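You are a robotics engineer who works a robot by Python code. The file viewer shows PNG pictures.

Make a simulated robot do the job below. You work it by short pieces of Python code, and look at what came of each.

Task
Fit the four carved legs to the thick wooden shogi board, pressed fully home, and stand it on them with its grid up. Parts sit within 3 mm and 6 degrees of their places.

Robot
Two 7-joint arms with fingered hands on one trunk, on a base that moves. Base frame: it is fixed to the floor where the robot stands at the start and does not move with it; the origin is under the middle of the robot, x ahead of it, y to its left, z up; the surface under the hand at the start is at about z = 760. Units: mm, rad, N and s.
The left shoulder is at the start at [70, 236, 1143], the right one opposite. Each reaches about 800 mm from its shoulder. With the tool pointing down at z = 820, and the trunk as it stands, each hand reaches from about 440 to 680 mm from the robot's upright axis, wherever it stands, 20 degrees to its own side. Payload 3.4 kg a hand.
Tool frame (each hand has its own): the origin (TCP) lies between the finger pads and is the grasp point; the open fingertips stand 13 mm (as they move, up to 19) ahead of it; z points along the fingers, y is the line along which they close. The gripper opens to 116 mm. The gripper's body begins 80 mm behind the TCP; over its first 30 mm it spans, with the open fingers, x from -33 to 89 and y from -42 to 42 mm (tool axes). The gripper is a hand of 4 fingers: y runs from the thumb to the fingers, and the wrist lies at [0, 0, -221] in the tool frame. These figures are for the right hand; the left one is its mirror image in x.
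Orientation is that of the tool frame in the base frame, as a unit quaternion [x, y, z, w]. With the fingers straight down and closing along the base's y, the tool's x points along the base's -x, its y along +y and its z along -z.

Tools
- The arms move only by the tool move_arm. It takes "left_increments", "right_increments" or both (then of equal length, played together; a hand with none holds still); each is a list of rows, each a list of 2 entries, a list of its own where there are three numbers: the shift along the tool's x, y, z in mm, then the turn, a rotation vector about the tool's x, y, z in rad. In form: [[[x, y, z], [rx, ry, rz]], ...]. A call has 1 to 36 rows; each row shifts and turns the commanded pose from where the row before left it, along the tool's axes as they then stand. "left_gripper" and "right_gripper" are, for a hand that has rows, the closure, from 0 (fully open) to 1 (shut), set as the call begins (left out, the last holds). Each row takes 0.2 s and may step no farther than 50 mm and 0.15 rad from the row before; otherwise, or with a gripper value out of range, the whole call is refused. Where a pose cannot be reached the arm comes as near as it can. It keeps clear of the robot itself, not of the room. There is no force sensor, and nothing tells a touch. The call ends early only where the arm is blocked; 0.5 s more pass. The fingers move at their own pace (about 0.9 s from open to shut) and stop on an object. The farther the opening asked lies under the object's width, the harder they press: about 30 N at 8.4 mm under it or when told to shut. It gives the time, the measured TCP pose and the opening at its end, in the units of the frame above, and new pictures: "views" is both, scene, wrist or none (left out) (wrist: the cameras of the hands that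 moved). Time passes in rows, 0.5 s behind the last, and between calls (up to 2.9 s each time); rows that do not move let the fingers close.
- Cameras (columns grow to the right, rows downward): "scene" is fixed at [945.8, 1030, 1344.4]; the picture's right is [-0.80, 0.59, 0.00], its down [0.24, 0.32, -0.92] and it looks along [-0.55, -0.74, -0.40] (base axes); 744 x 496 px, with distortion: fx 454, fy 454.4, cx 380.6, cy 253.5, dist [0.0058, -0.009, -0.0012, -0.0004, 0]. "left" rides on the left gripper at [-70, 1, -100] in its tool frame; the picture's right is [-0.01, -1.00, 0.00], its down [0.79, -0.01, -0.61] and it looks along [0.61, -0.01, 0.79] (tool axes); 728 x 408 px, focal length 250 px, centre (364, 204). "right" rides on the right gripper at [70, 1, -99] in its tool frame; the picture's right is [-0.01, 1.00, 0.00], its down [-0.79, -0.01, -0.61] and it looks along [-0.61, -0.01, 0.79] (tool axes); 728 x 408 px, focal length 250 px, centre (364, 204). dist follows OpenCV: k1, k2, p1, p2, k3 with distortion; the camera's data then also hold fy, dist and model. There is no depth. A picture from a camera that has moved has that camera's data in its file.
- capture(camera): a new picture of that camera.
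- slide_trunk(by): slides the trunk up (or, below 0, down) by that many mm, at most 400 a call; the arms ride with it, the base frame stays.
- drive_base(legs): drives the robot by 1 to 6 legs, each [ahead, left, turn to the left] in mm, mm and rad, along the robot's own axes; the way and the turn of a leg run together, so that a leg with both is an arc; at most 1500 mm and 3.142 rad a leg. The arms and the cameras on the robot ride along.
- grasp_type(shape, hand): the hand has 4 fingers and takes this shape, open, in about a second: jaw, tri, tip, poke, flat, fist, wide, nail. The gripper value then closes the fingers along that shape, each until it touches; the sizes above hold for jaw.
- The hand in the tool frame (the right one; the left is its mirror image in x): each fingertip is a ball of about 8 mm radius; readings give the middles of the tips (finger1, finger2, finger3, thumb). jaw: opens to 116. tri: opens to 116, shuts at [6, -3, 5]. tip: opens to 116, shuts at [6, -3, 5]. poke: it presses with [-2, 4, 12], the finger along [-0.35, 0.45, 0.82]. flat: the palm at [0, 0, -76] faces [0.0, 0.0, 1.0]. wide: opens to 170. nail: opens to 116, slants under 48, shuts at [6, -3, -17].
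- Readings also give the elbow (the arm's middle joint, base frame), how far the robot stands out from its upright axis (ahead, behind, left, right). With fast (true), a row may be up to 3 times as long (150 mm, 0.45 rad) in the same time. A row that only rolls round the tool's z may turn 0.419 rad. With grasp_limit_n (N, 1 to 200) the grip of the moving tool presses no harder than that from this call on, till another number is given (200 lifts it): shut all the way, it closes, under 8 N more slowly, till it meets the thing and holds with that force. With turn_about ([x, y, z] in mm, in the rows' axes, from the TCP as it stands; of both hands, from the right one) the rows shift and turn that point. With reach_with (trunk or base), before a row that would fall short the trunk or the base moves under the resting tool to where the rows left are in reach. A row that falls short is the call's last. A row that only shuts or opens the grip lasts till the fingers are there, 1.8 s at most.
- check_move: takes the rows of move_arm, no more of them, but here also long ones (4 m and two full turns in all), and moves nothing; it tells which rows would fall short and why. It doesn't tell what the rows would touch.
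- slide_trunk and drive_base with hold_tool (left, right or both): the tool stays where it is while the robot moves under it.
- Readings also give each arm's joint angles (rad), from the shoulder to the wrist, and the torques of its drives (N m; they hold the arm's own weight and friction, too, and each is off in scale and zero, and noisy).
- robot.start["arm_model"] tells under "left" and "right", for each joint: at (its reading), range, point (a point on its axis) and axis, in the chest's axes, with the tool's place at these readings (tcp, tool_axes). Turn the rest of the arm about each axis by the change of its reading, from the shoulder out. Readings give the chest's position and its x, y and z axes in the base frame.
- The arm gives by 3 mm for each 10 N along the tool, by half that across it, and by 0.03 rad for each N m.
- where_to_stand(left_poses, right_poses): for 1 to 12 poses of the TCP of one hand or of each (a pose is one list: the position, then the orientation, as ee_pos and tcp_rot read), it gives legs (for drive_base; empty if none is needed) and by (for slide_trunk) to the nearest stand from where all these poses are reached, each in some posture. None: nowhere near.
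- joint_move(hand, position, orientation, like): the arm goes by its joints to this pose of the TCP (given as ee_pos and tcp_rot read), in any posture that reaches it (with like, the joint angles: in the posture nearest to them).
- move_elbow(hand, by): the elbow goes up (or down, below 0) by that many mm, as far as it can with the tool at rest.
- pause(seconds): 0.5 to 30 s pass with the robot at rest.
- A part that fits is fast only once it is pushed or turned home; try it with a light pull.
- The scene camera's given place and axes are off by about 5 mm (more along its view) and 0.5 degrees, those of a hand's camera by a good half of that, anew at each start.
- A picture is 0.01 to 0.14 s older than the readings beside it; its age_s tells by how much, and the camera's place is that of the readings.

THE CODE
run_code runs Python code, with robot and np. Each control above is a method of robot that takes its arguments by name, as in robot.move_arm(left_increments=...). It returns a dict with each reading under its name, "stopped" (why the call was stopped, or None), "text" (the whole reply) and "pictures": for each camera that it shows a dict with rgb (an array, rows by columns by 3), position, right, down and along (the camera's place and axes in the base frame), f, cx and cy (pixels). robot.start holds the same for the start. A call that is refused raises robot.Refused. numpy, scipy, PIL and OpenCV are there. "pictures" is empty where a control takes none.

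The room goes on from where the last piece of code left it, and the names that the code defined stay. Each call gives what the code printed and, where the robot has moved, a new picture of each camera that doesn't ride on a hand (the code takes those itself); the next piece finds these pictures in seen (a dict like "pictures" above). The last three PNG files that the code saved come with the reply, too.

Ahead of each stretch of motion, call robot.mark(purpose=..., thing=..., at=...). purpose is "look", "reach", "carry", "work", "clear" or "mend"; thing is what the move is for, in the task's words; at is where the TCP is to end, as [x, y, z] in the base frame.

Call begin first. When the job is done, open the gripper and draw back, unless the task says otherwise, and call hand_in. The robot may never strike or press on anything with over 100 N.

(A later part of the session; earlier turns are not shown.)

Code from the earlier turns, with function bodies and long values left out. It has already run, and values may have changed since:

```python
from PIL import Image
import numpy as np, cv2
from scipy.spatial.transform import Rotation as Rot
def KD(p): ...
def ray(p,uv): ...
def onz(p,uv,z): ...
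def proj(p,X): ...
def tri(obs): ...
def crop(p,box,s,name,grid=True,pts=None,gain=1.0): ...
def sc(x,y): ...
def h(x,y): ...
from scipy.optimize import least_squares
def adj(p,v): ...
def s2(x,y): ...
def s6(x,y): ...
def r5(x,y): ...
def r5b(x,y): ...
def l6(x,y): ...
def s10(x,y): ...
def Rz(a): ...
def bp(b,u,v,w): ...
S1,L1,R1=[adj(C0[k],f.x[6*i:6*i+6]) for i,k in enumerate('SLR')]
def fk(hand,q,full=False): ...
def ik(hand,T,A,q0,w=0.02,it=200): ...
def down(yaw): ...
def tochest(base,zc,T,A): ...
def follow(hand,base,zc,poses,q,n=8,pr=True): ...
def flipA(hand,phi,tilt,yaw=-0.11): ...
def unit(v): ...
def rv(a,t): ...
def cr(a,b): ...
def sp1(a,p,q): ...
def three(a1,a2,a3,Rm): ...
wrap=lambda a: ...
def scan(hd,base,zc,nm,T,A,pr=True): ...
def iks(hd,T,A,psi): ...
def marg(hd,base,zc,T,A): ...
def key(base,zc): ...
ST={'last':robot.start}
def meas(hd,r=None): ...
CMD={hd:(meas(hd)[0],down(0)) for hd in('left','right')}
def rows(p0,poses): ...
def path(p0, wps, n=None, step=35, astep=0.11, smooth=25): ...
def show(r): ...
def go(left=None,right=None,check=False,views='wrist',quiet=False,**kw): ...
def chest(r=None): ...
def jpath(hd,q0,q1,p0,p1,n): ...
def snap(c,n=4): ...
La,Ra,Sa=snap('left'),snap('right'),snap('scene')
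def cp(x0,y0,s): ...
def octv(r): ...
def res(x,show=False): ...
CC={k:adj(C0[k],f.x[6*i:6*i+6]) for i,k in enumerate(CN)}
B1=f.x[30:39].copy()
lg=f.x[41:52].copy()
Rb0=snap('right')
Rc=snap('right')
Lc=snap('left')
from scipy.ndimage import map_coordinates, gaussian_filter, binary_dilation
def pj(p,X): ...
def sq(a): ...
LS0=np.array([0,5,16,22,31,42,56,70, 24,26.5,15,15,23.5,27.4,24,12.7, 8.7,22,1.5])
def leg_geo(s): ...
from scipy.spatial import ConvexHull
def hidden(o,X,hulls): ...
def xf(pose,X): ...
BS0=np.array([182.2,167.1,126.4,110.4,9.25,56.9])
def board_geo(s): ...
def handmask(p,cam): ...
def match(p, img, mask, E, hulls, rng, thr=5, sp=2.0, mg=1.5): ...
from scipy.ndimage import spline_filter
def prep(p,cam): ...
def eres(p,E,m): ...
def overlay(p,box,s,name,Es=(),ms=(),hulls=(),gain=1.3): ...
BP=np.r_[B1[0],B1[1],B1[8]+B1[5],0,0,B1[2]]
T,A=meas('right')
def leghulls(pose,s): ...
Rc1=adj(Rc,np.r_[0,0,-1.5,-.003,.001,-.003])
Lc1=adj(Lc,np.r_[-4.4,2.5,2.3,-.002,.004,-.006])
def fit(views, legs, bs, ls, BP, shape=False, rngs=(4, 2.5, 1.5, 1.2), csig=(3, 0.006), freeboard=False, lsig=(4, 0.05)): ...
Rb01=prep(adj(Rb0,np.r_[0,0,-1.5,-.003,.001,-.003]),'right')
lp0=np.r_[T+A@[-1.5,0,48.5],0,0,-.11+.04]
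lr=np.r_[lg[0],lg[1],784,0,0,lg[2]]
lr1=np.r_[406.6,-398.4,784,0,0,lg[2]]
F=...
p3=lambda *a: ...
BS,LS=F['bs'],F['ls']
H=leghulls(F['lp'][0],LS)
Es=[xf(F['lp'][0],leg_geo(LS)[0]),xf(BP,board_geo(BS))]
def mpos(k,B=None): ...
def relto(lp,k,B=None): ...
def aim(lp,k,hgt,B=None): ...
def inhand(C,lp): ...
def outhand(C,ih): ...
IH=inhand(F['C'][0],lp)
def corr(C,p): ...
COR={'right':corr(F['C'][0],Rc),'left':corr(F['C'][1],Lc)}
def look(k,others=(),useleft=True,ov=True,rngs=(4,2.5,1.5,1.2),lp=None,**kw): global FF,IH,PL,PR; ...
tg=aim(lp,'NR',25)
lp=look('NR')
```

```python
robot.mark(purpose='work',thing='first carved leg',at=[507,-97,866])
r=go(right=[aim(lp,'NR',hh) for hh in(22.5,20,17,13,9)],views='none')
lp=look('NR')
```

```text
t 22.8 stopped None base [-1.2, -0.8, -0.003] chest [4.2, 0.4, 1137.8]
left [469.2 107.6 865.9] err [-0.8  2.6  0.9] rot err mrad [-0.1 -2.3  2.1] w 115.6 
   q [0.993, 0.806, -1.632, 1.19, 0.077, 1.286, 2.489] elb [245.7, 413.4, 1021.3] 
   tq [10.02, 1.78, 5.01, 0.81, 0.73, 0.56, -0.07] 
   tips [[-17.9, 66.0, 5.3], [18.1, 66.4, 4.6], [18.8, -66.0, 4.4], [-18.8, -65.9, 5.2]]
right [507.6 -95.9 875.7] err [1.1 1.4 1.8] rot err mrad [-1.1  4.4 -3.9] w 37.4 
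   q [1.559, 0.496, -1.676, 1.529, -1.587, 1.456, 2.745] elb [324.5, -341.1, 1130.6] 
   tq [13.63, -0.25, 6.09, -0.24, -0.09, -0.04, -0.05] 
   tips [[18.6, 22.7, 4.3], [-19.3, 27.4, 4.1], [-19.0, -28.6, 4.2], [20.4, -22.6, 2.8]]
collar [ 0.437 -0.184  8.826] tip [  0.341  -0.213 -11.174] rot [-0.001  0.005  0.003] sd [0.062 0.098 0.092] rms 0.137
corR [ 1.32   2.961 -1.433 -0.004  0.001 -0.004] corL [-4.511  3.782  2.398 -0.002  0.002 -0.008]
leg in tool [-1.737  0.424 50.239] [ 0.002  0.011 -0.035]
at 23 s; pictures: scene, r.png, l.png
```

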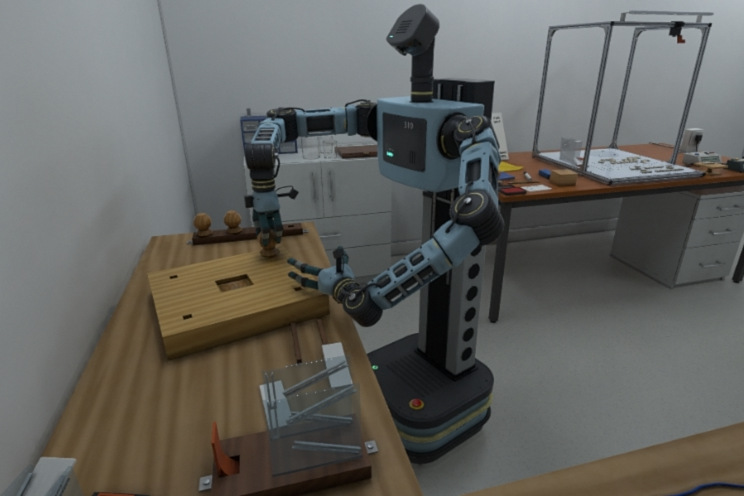

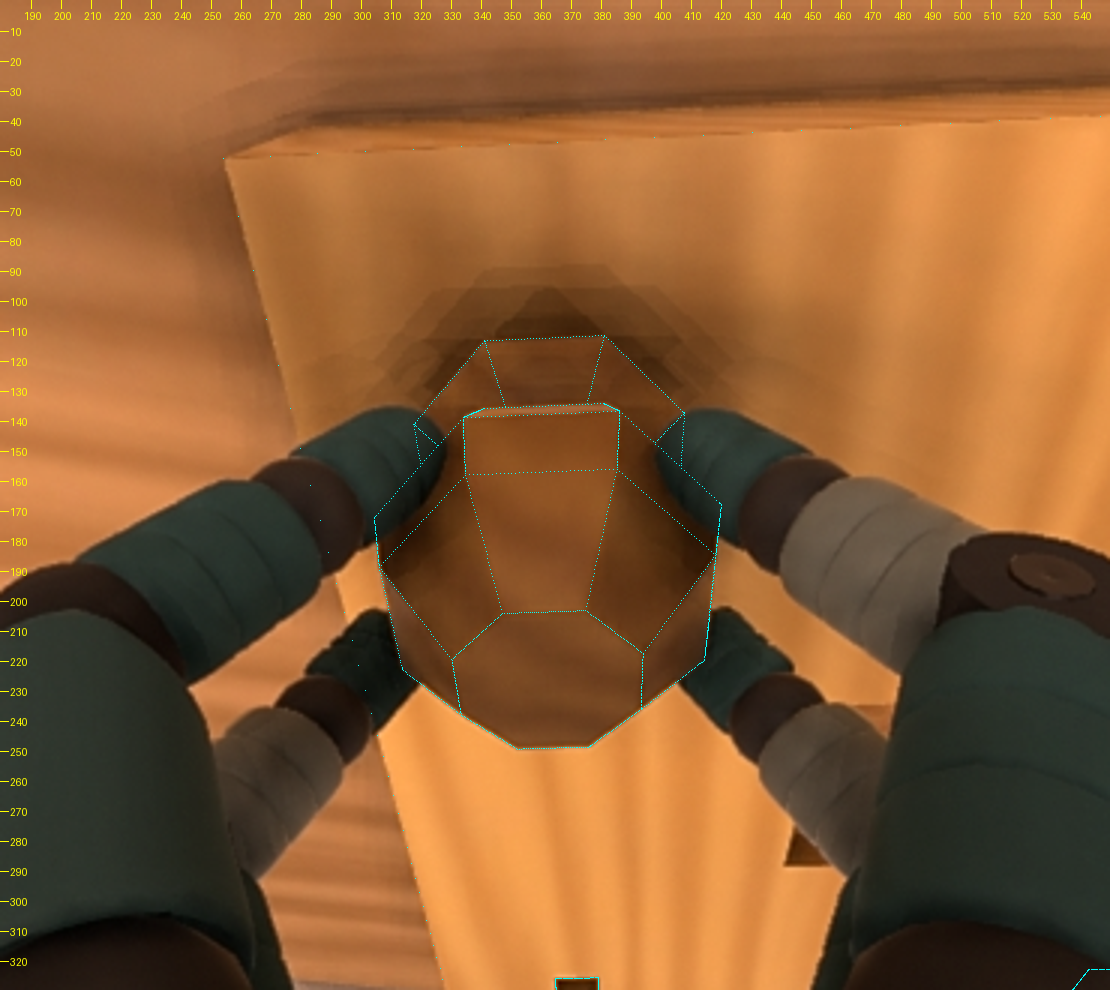

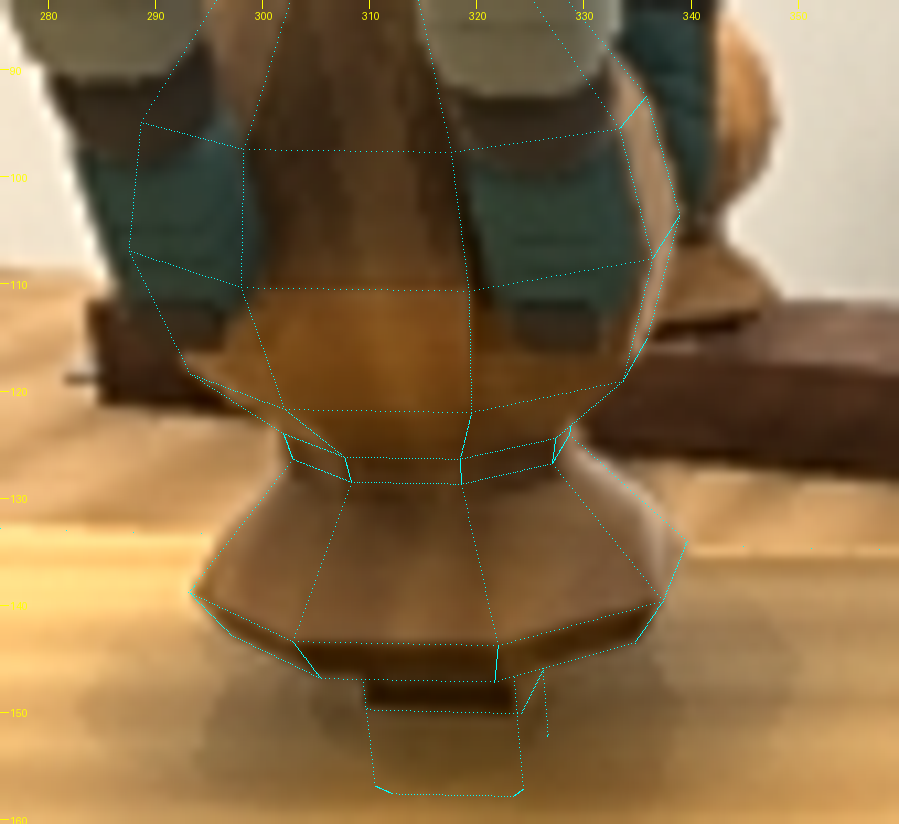

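```python
base_lp=lp.copy(); base_cmd=CMD['right']
tg=aim(lp,'NR',0); 
r=go(right=[(tg[0]+[0,0,hh],tg[1]) for hh in(5,2,-1,-4,-7,-9)],views='none')
lp=look('NR',lp=np.r_[mpos('NR')+[0,0,1.5],lp[3:]])
```

```text
t 24.4 stopped None base [-1.2, -0.8, -0.003] chest [1.3, 1.2, 1138.5]
left [469.8 107.  866.1] err [-0.2  2.   1.1] rot err mrad [-1.2 -3.3  1.1] w 115.6 
   q [0.991, 0.803, -1.632, 1.182, 0.077, 1.29, 2.489] elb [244.8, 409.5, 1019.0] 
   tq [10.34, 2.72, 4.84, 0.67, 0.75, 0.56, -0.05] 
   tips [[-17.9, 66.0, 5.3], [18.1, 66.4, 4.6], [18.8, -66.0, 4.4], [-18.8, -65.9, 5.2]]
right [507.4 -95.  865.6] err [1.5 2.1 9.6] rot err mrad [-2.8 -2.6  0.8] w 38.1 
   q [1.541, 0.494, -1.684, 1.529, -1.609, 1.431, 2.751] elb [324.0, -343.6, 1128.4] 
   tq [4.51, -1.7, -0.07, 1.0, 0.66, -0.35, 0.04] 
   tips [[18.6, 22.7, 4.3], [-19.3, 27.4, 4.1], [-19.0, -28.6, 4.2], [19.9, -21.9, 3.1]]
collar [0.14  0.058 0.19 ] tip [  0.154  -0.006 -19.81 ] rot [-0.003 -0.001  0.003] sd [0.067 0.1   0.093] rms 0.112
corR [-0.064  1.522 -0.295 -0.004  0.002 -0.004] corL [-3.374  3.341  2.116 -0.001  0.006 -0.008]
leg in tool [-1.183 -0.25  48.792] [ 0.004  0.017 -0.034]
at 24 s; pictures: scene, r.png, l.png
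```

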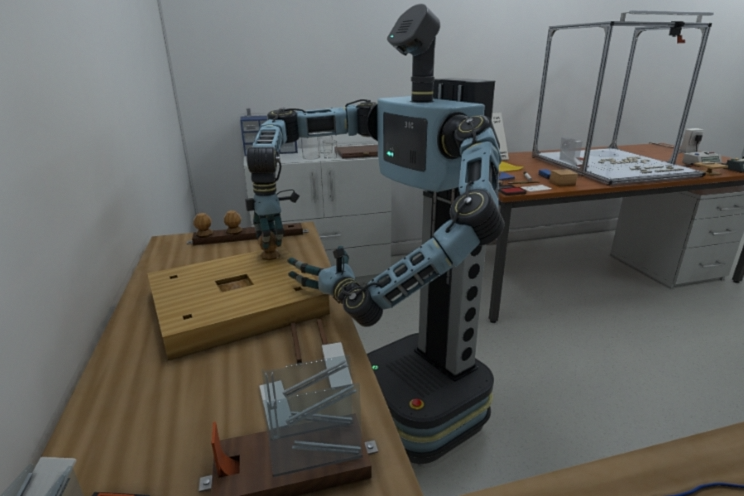

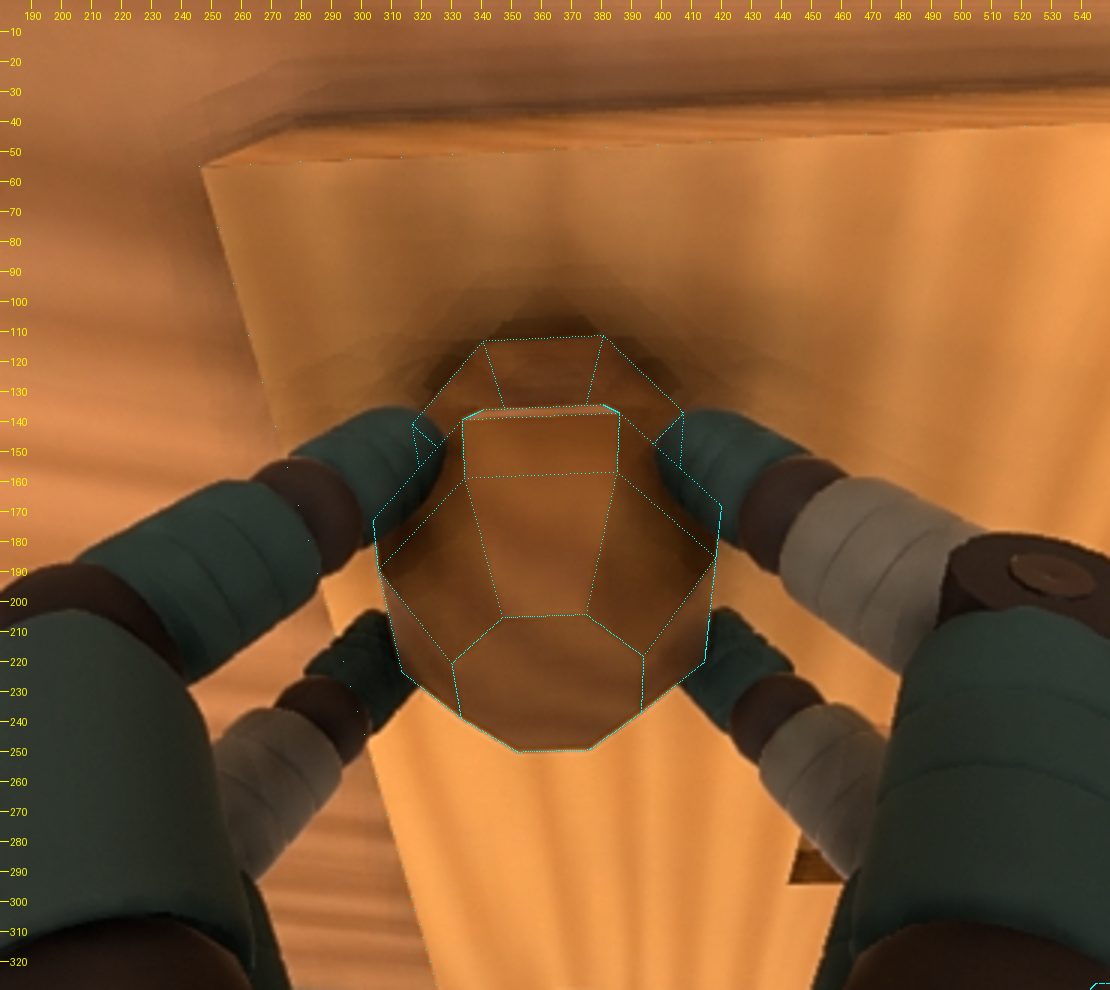

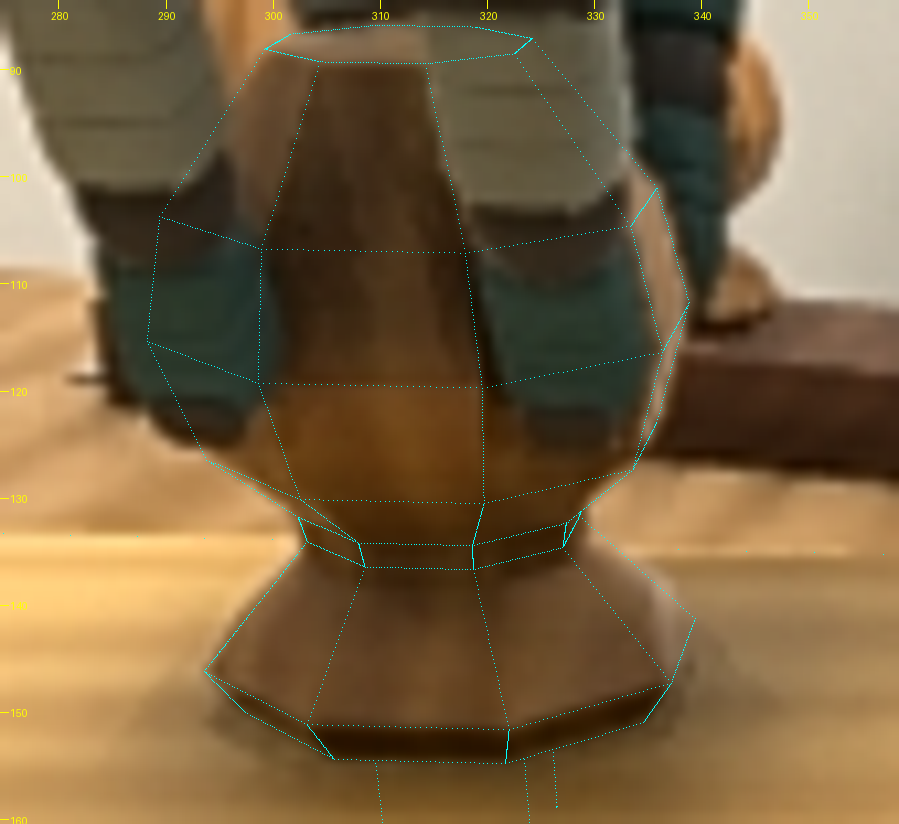

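```python
r=go(right=[(tg[0]+[0,0,hh],tg[1]) for hh in(-4,0,3)],views='none')
lp=look('NR',lp=np.r_[mpos('NR')+[0,0,1.0],lp[3:]],ov=False)
```

```text
t 25.5 stopped None base [-1.2, -0.8, -0.003] chest [5.1, 1.4, 1137.1]
left [471.5 108.6 865.9] err [1.5 3.6 0.9] rot err mrad [-1.1 -1.4 -1. ] w 115.6 
   q [0.993, 0.81, -1.632, 1.194, 0.077, 1.283, 2.489] elb [241.1, 414.6, 1021.7] 
   tq [10.51, 2.71, 4.8, 1.25, 0.77, 0.44, -0.05] 
   tips [[-17.9, 66.0, 5.3], [18.1, 66.4, 4.6], [18.8, -66.0, 4.4], [-18.8, -65.9, 5.2]]
right [506.3 -95.7 866.8] err [ 0.4  1.4 -1.2] rot err mrad [-0.9 -2.7  2.8] w 38.1 
   q [1.545, 0.504, -1.681, 1.548, -1.607, 1.435, 2.758] elb [322.4, -341.0, 1131.8] 
   tq [16.47, 0.78, 8.15, 0.32, 0.25, 0.49, 0.17] 
   tips [[18.6, 22.7, 4.3], [-19.3, 27.4, 4.1], [-19.0, -28.6, 4.2], [19.9, -21.9, 3.1]]
collar [0.106 0.144 0.255] tip [  0.12    0.097 -19.745] rot [-0.002 -0.001  0.002] sd [0.065 0.103 0.094] rms 0.133
corR [ 1.865  1.902 -1.497 -0.004  0.002  0.001] corL [-4.707  2.26   1.316 -0.001  0.006 -0.007]
leg in tool [-2.125  0.576 49.947] [ 0.005  0.017 -0.031]
at 25 s; pictures: scene
```

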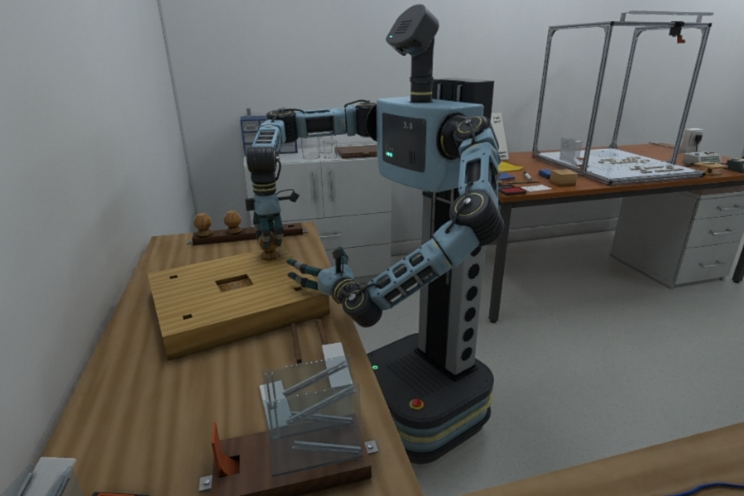

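```python
LEG={'NR':lp.copy()}
crop(Rc,(560,30,728,160),8,'r.png',gain=1.6)
crop(PR,(540,0,728,260),5,'r2.png',gain=1.6)
Sn=snap('scene',8); crop(Sn,(240,190,400,330),8,'s.png',gain=1.8)
```

```text
at 25 s; pictures: r.png, r2.png, s.png
```

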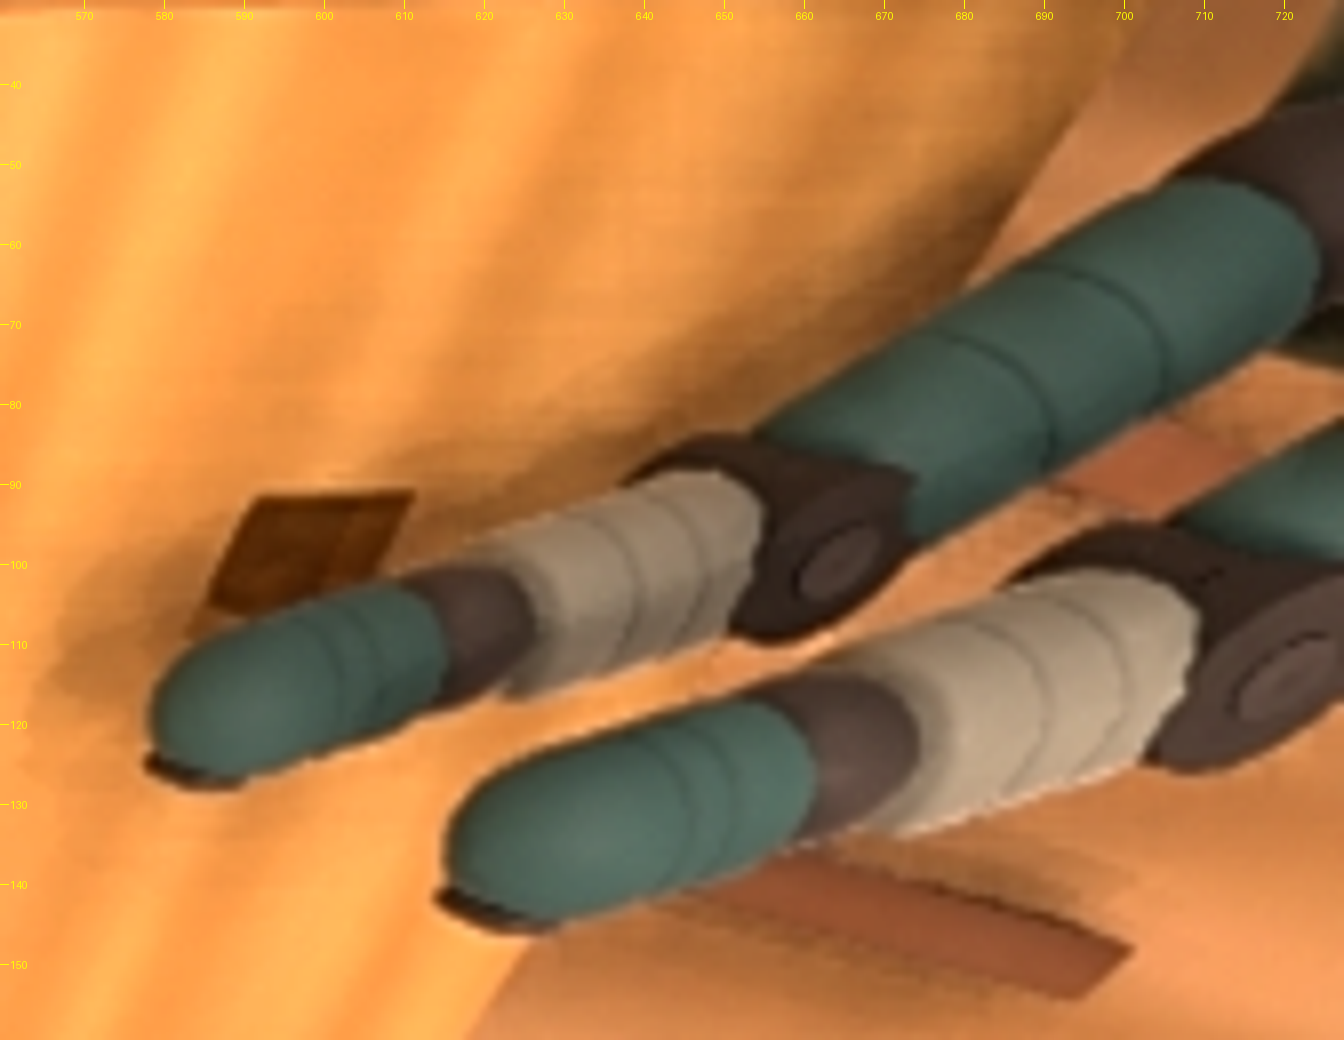

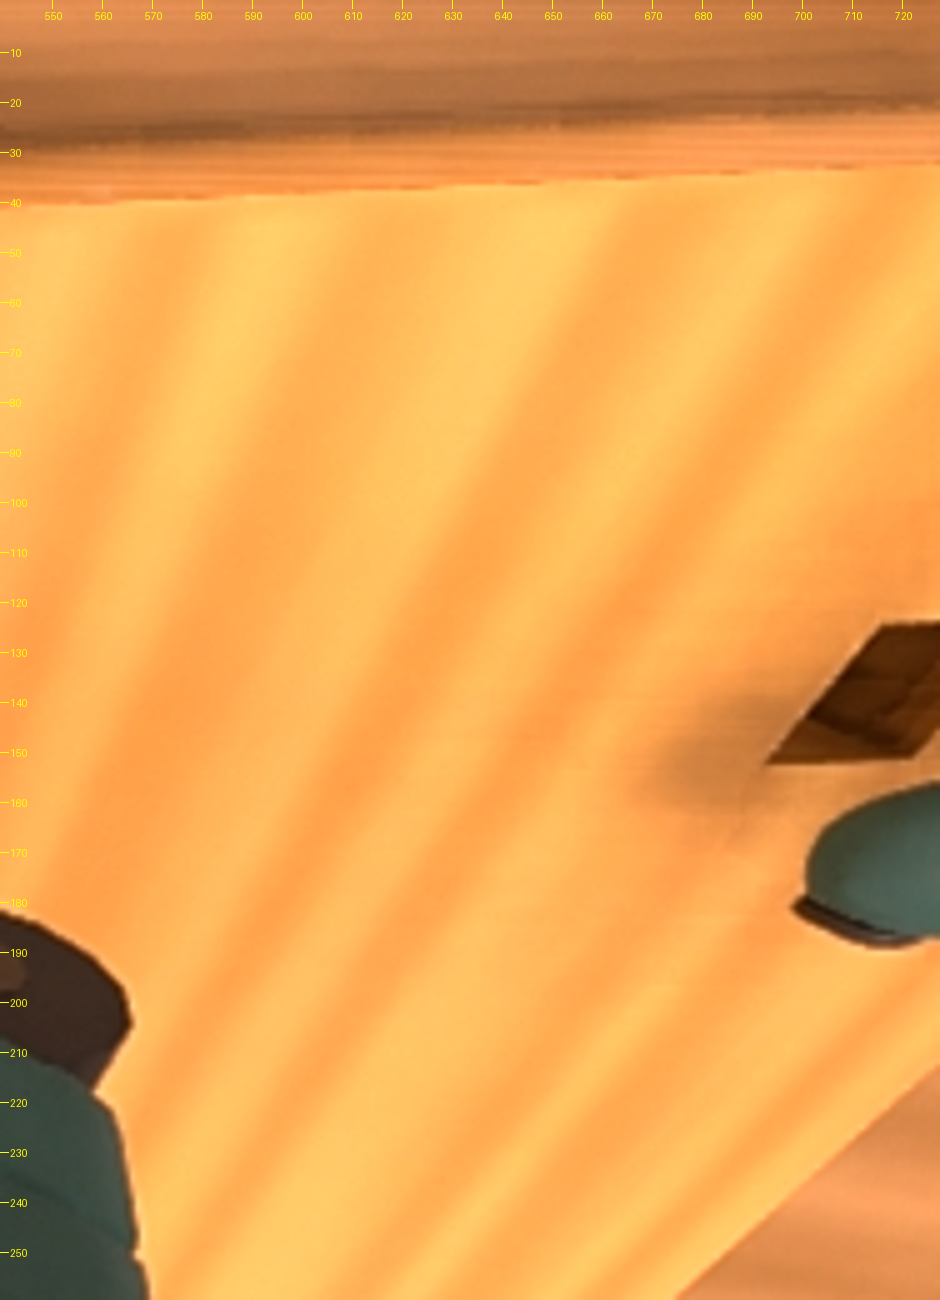

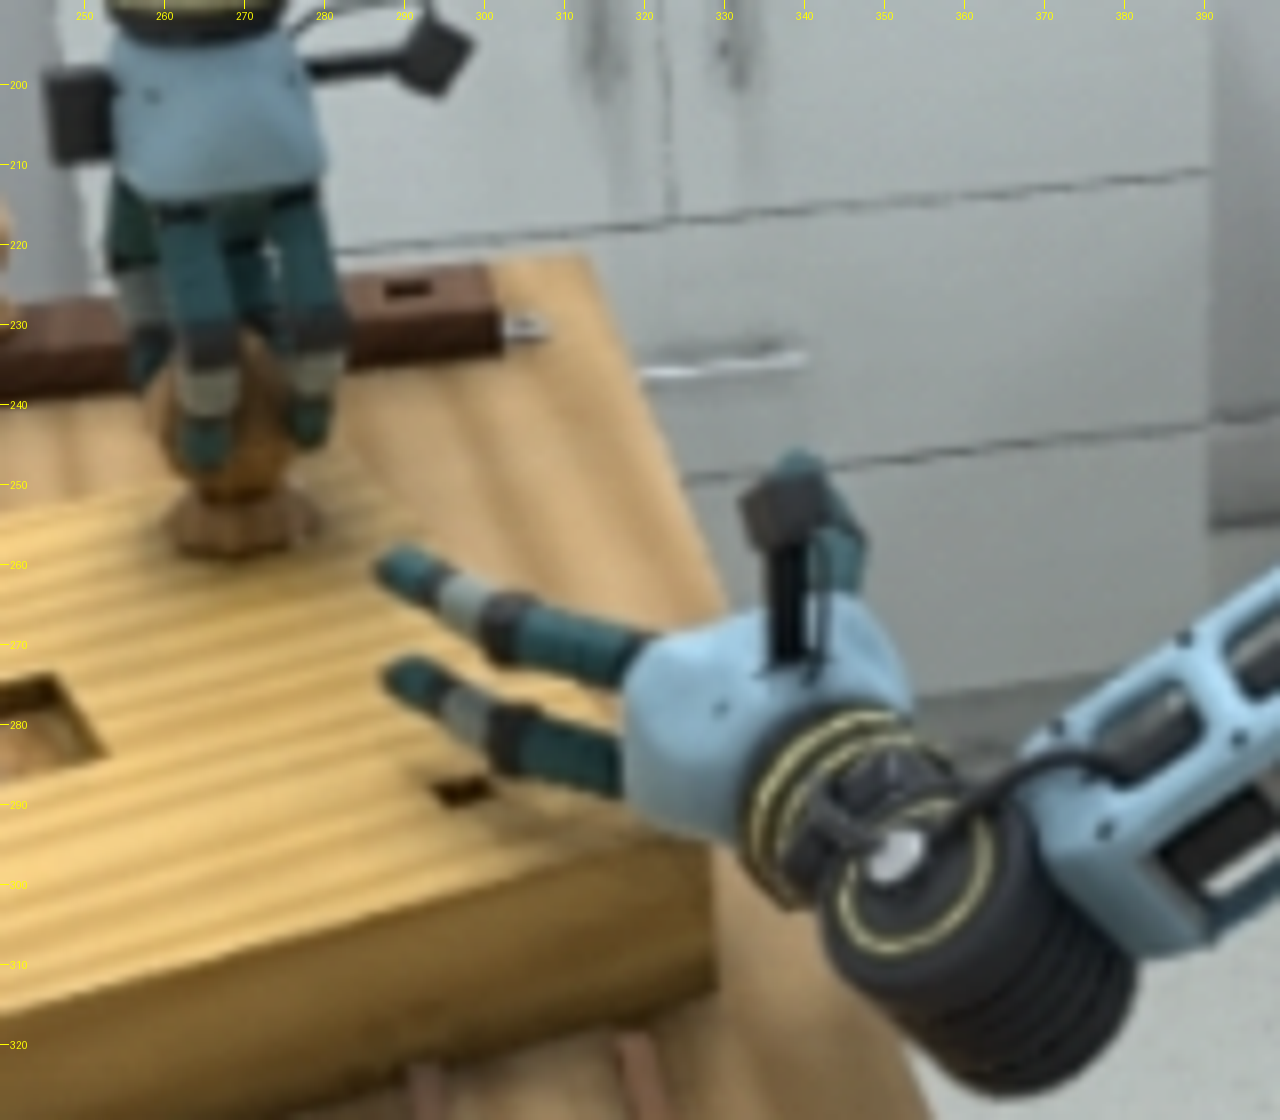

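```python
RL=[None,np.array([407.3,-398.4]),np.array([496.2,-432.6]),np.array([585.2,-466.9])]
def bw(u,v,w): return xf(BP,np.array([u,v,w],float))
def key(base,zc):
    m=[]
    for z in(832,915): m+=[marg('right',base,zc,[*RL[i],z],down(-.37)) for i in(1,3)]
    for z in (866,950): m+=[marg('right',base,zc,[*mpos(k)[:2],z],down(y)) for k,y in(('FL',-.11),('FR',-.11),('NL',1.46))]
    m+=[marg('left',base,zc,bw(0,205,50),flipA('left',0,.08))]
    m+=[marg(hd,base,zc,bw(0,s*160,-28),flipA(hd,0,.32)) for hd,s in(('left',1),('right',-1))]
    return np.array(m)
out=[]
for bx in(190,210,230,250):
  for by in(60,90,120,150):
    for hd in(-.15,-.1,-.05,0,.05):
      for zc in(1138,):
        m=key((bx,by,hd),zc); out.append((m.min(),bx,by,hd,zc,m))
out.sort(key=lambda t:-t[0])
for o in out[:12]: print(o[1:5],np.array2string(o[5],precision=2))
o,d=ray(S1,s6(133,478)); b=onz(S1,s6(188,895),784); print('glass top',o+d*np.linalg.norm((b-o)[:2])/np.linalg.norm(d[:2]))
```

```text
(250, 90, -0.1, 1138) [0.2  0.73 0.15 0.6  0.27 0.58 0.48 0.28 0.49 0.51 0.54 0.45 0.17]
(250, 90, -0.05, 1138) [0.19 0.74 0.13 0.59 0.38 0.55 0.5  0.38 0.5  0.49 0.53 0.43 0.19]
(250, 90, -0.15, 1138) [0.21 0.7  0.16 0.59 0.15 0.61 0.43 0.16 0.49 0.46 0.54 0.47 0.12]
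(230, 90, 0, 1138) [0.21 0.75 0.12 0.6  0.41 0.58 0.51 0.41 0.49 0.5  0.51 0.29 0.15]
(230, 90, -0.05, 1138) [0.22 0.74 0.17 0.61 0.29 0.61 0.54 0.3  0.49 0.53 0.51 0.35 0.12]
(250, 120, 0, 1138) [0.2  0.75 0.07 0.59 0.4  0.59 0.36 0.42 0.5  0.35 0.56 0.46 0.07]
(230, 60, -0.05, 1138) [0.12 0.72 0.07 0.59 0.13 0.55 0.44 0.15 0.49 0.46 0.5  0.27 0.25]
(230, 60, 0, 1138) [0.11 0.73 0.06 0.57 0.28 0.52 0.49 0.28 0.49 0.52 0.48 0.2  0.27]
(250, 60, -0.1, 1138) [0.1  0.71 0.04 0.58 0.13 0.52 0.39 0.14 0.49 0.4  0.53 0.38 0.28]
(250, 120, -0.05, 1138) [0.28 0.76 0.16 0.62 0.42 0.61 0.4  0.44 0.5  0.39 0.56 0.49 0.04]
(250, 90, 0, 1138) [0.18 0.72 0.04 0.57 0.39 0.52 0.46 0.41 0.5  0.45 0.52 0.39 0.21]
(250, 60, -0.05, 1138) [0.09 0.72 0.03 0.57 0.25 0.49 0.43 0.26 0.5  0.46 0.5  0.35 0.3 ]
glass top [768.8 496.4 919.2]
at 25 s; pictures: none, as the robot has not moved
```

```python
robot.mark(purpose='clear',thing='first carved leg',at=[506,-97,925])
r=go(right=[(tg[0]+[0,0,0.5],tg[1])]*2,right_gripper=0.25,views='none',quiet=True)
robot.mark(purpose='reach',thing='second carved leg',at=[407,-399,831])
OFF=np.array([0.3,-1.3])
pr=path(CMD['right'],[(tg[0]+[0,0,70],tg[1]),([*(RL[1]+OFF),930],down(-.367)),([*(RL[1]+OFF),880],down(-.367))],step=40,smooth=25)
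print(len(pr),[np.round(p[0]) for p in pr])
r=go(right=pr,views='none')
def lookrack(i,ov=True):
    global PR
    PR=prep(snap('right',3),'right'); R_=adj(PR,np.r_[0.8,1,-.8,-.003,.001,-.003])
    F=fit([(R_,[0],0)],[np.r_[RL[i],783.5,0,0,-.367]],BS,LS,BP,rngs=(6,4,2.5,1.5,1.2),csig=(3,.004),lsig=(1,.01))
    ih=inhand(F['C'][0],F['lp'][0]); 
    pos=CT[0]+CT[1]@ih[0]; rot=Rot.from_matrix(CT[1]@ih[1]@np.diag([-1,1,-1])).as_rotvec()
    p3('leg in tool',pos,rot,'rms',F['rms'])
    if ov: overlay(F['C'][0],(200,40,530,330),3,'r.png',[xf(F['lp'][0],leg_geo(LS)[0])],hulls=leghulls(F['lp'][0],LS))
    return pos,rot
# camera in the tool frame, from the fitted views
cts=[]
for C,(T,A) in[(F['C'][0],Rc['tool']),(F['C'][2],Ra['tool']),(F['C'][4],Rb0['tool']),(FF['C'][0],PR['tool'])]:
    cts.append(np.r_[A.T@(C['position']-T),Rot.from_matrix(A.T@np.stack([C['right'],C['down'],C['along']],1)).as_rotvec()])
p3(cts); c=np.mean(cts,0); CT=(c[:3],Rot.from_rotvec(c[3:]).as_matrix())
p3('held leg was',CT[0]+CT[1]@IH[0])
pos,rot=lookrack(1)
```

```text
14 [array([506., -97., 876.]), array([506., -97., 897.]), array([ 505., -101.,  926.]), array([ 496., -129.,  935.]), array([ 484., -166.,  934.]), array([ 472., -203.,  933.]), array([ 460., -239.,  933.]), array([ 448., -276.,  932.]), array([ 436., -313.,  931.]), array([ 424., -350.,  931.]), array([ 412., -385.,  929.]), array([ 408., -399.,  911.]), array([ 408., -400.,  890.]), array([ 408., -400.,  880.])]
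t 30.5 stopped None base [-1.2, -0.8, -0.003] chest [1.1, 1.3, 1140.9]
left [469.5 107.  866.1] err [-0.5  2.   1.1] rot err mrad [-2.2 -2.3  2. ] w 115.6 
   q [0.99, 0.799, -1.634, 1.178, 0.077, 1.292, 2.487] elb [243.8, 413.1, 1025.3] 
   tq [10.62, 2.4, 4.95, 0.57, 0.73, 0.54, -0.05] 
   tips [[-17.9, 66.0, 5.3], [18.1, 66.4, 4.6], [18.8, -66.0, 4.4], [-18.8, -65.9, 5.2]]
right [ 409.4 -399.7  879.6] err [ 1.8  0.  -0.4] rot err mrad [-4.3 -1.2 -3.1] w 85.7 
   q [1.529, 1.48, -1.642, 1.941, -1.621, 1.464, 2.405] elb [122.9, -504.4, 1134.5] 
   tq [7.6, -0.18, 5.92, 0.22, 0.06, 0.09, 0.01] 
   tips [[18.8, 51.1, 3.6], [-19.4, 52.2, 5.3], [-18.6, -51.5, 4.4], [18.8, -51.9, 4.3]]
[[ 69.555   2.877 -98.378  -0.507  -0.516   1.52 ]
 [ 70.17    2.379 -98.02   -0.504  -0.516   1.521]
 [ 68.96    2.313 -97.544  -0.503  -0.515   1.522]
 [ 68.141   2.32  -98.025  -0.504  -0.514   1.519]]
held leg was [-1.152  0.632 49.926]
leg in tool [ 1.009  0.413 95.91 ] [-0.002  0.004 -0.007] rms 0.144
at 30 s; pictures: scene, r.png
```

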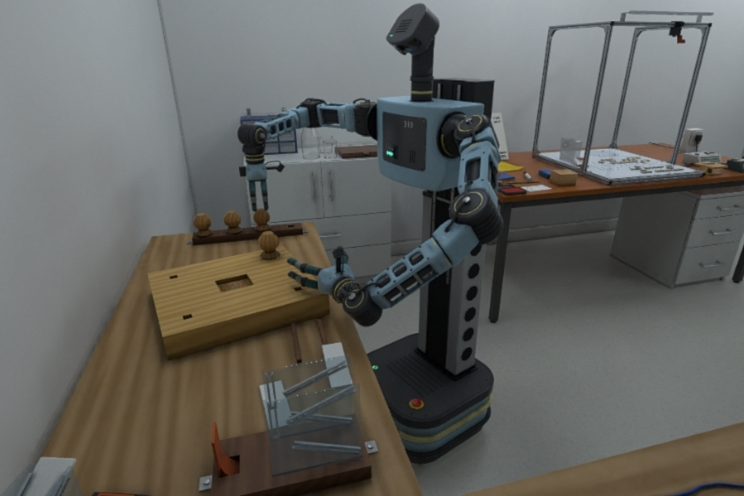

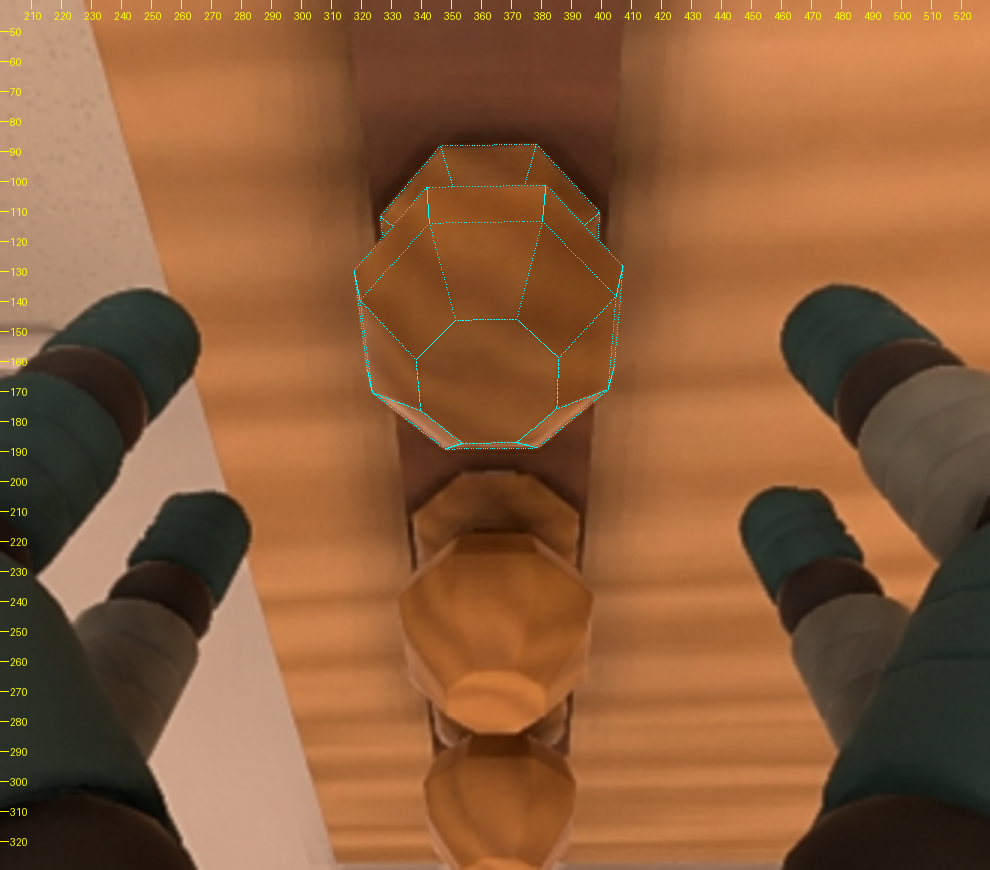

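```python
def grab(pos,rot,name):
    T,A=CMD['right']; A1=A@Rot.from_rotvec([0,0,rot[2]]).as_matrix(); T1=T+A@(pos-[0,0.6,49.5])
    robot.mark(purpose='reach',thing=name,at=[float(v) for v in T1])
    go(right=path(CMD['right'],[(T1,A1)],n=4),views='none',quiet=True)
    r=go(right=[CMD['right']],right_gripper=1.0,views='none',quiet=True); print(r['right_width'],r['right_fingertips'])
    return r
r=grab(pos,rot,'second carved leg')
if 33<r['right_width']<45:
    robot.mark(purpose='carry',thing='second carved leg',at=[533,124,866])
    T,A=CMD['right']
    r=go(right=path(CMD['right'],[(T+[0,0,130],A)],n=6),views='none')
    b0=np.array(r['robot x, y, heading']); print(b0)
    off={hd:(meas(hd)[1].T@(CMD[hd][0]-meas(hd)[0]),meas(hd)[1].T@CMD[hd][1]) for hd in CMD}
    r=robot.drive_base(legs=[[248,88,-0.07]]); ST['last']=r; print(r['stopped'])
    b1=np.array(r['robot x, y, heading']); D=Rz(b1[2]-b0[2])
    for hd in CMD: CMD[hd]=(D@(CMD[hd][0]-[b0[0],b0[1],0])+[b1[0],b1[1],0],D@CMD[hd][1])
    show(r)
```

```text
37.7 [[18.9, 24.6, 4.2], [-18.7, 27.2, 3.9], [-19.1, -28.0, 3.1], [20.1, -23.6, 3.3]]
t 35.7 stopped None base [-1.2, -0.8, -0.003] chest [1.2, 1.3, 1140.9]
left [469.5 107.  866.1] err [-0.5  2.   1.1] rot err mrad [-4.1 -2.2  2.1] w 115.6 
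   q [0.99, 0.799, -1.634, 1.178, 0.077, 1.292, 2.487] elb [247.2, 412.5, 1023.2] 
   tq [10.4, 2.89, 4.66, 1.35, 0.65, 0.46, -0.03] 
   tips [[-17.9, 66.0, 5.3], [18.1, 66.4, 4.6], [18.8, -66.0, 4.4], [-18.8, -65.9, 5.2]]
right [ 407.7 -396.2  965.8] err [1.1 3.3 2.2] rot err mrad [-4.3 -1.3  0.3] w 37.2 
   q [1.609, 1.482, -1.463, 1.943, -1.518, 1.705, 2.398] elb [122.7, -507.4, 1142.8] 
   tq [7.86, -0.9, 6.16, -0.22, 0.05, 0.12, 0.0] 
   tips [[18.9, 24.6, 4.2], [-18.7, 27.3, 3.5], [-19.2, -27.4, 3.7], [19.9, -22.0, 2.2]]
[-1.2 -0.8 -0. ]
None
t 38.6 stopped None base [253.3, 77.0, -0.078] chest [257.0, 76.6, 1139.3]
left [731.2 146.2 866.4] err [ 0.1 -1.   1.4] rot err mrad [-3.4 -2.3 -2.2] w 115.6 
   q [0.99, 0.799, -1.634, 1.178, 0.077, 1.292, 2.487] elb [529.0, 471.6, 1021.6] 
   tq [10.55, 2.44, 4.76, 0.99, 0.65, 0.51, -0.02] 
   tips [[-17.9, 66.0, 5.3], [18.1, 66.4, 4.6], [18.8, -66.0, 4.4], [-18.8, -65.9, 5.2]]
right [ 629.8 -352.1  966.2] err [-0.3 -1.   2.6] rot err mrad [-3.9  0.9 -4.3] w 37.2 
   q [1.609, 1.48, -1.463, 1.943, -1.518, 1.705, 2.398] elb [337.8, -435.8, 1144.5] 
   tq [7.52, -0.73, 5.93, 0.1, 0.07, 0.06, -0.03] 
   tips [[18.9, 24.6, 4.2], [-18.7, 27.3, 3.5], [-19.2, -27.4, 3.7], [19.9, -22.0, 2.2]]
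at 39 s; pictures: scene
```

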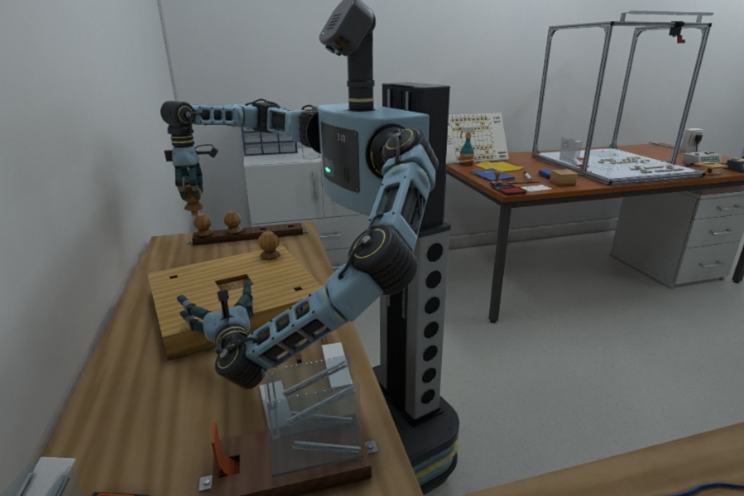

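```python
WL=(bw(0,205,50),flipA('left',0,.08))
def above(k,yaw,hgt):
    A=down(yaw); return mpos(k)+[0,0,hgt]-A@np.array([0,0.5,49.8])+[-.5,-1,-1.5],A
tN=above('NL',-.11+np.pi/2,38)
pr=path(CMD['right'],[([640,-80,955],down(.45)),(tN[0]+[0,0,40],tN[1]),tN],step=38,astep=.135,smooth=30)
pl=path(CMD['left'],[WL],n=10); pl=pl+[pl[-1]]*(len(pr)-len(pl))
print(len(pr)); rw=np.array(rows(CMD['right'],pr)); print(np.linalg.norm(rw,axis=2).max(0)*[1,100])
go(pl,pr,check=True);
```

```text
20
[36.9 13.1]
every row is in reach
left fingertips at the last pose, as now bent (base frame): [[734.0, 194.0, 887.0], [734.0, 190.0, 849.0], [602.0, 205.0, 848.0], [603.0, 208.0, 886.0]]
right fingertips at the last pose, as now bent (base frame): [[508.0, 107.0, 898.0], [509.0, 145.0, 898.0], [563.0, 139.0, 898.0], [553.0, 100.0, 899.0]]
at 39 s; pictures: scene
```

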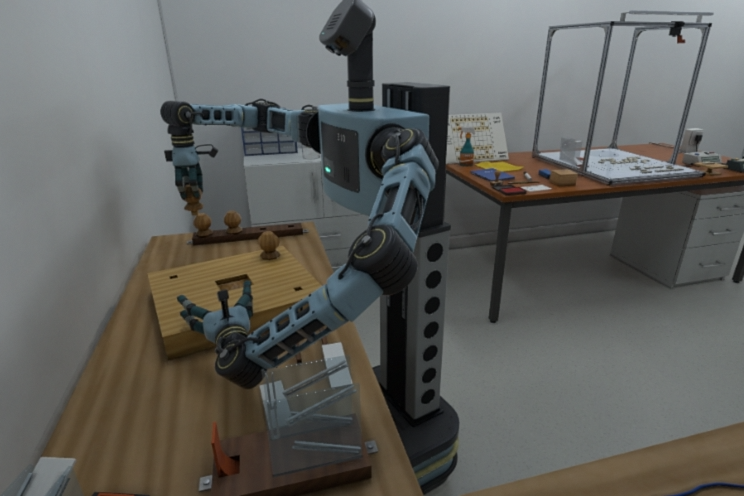

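```python
robot.mark(purpose='carry',thing='second carved leg',at=[533,124,866])
r=robot.grasp_type(shape='wide',hand='left'); print(r['left_fingertips'],r['left_width'])
r=go(pl,pr,views='none')
PR=snap('right');PL=snap('left')
crop(PR,(0,0,728,408),2,'r.png',grid=False);crop(PL,(0,0,728,408),2,'l.png',grid=False)
```

```text
[[-19.4, 94.2, -13.2], [18.7, 94.2, -12.9], [18.9, -94.2, -12.4], [-18.6, -93.9, -12.3]] 169.7
t 45.1 stopped None base [253.3, 77.0, -0.078] chest [256.8, 78.0, 1138.4]
left [669.7 204.1 867.2] err [ 0.2 -0.1  0.6] rot err mrad [-1.2 -1.5 -3.1] w 169.6 
   q [0.922, 1.084, -1.641, 1.464, 0.072, 1.272, 2.402] elb [480.2, 527.2, 1045.9] 
   tq [8.6, 3.57, 4.3, 1.2, 0.69, 0.58, -0.01] 
   tips [[-19.4, 94.2, -13.2], [18.7, 94.2, -12.9], [18.9, -94.2, -12.4], [-19.3, -94.6, -13.7]]
right [532.3 123.3 902.2] err [-1.1  0.4 -0.7] rot err mrad [-4.2  1.6 -3.2] w 36.6 
   q [1.532, 0.08, -1.593, 1.981, -1.614, 1.566, 1.936] elb [579.6, -176.5, 1126.9] 
   tq [10.15, -0.45, 6.05, 0.43, 0.05, 0.06, -0.03] 
   tips [[18.8, 23.3, 2.9], [-18.7, 27.3, 3.5], [-19.2, -27.4, 3.7], [19.1, -22.2, 3.1]]
at 45 s; pictures: scene, r.png, l.png
```

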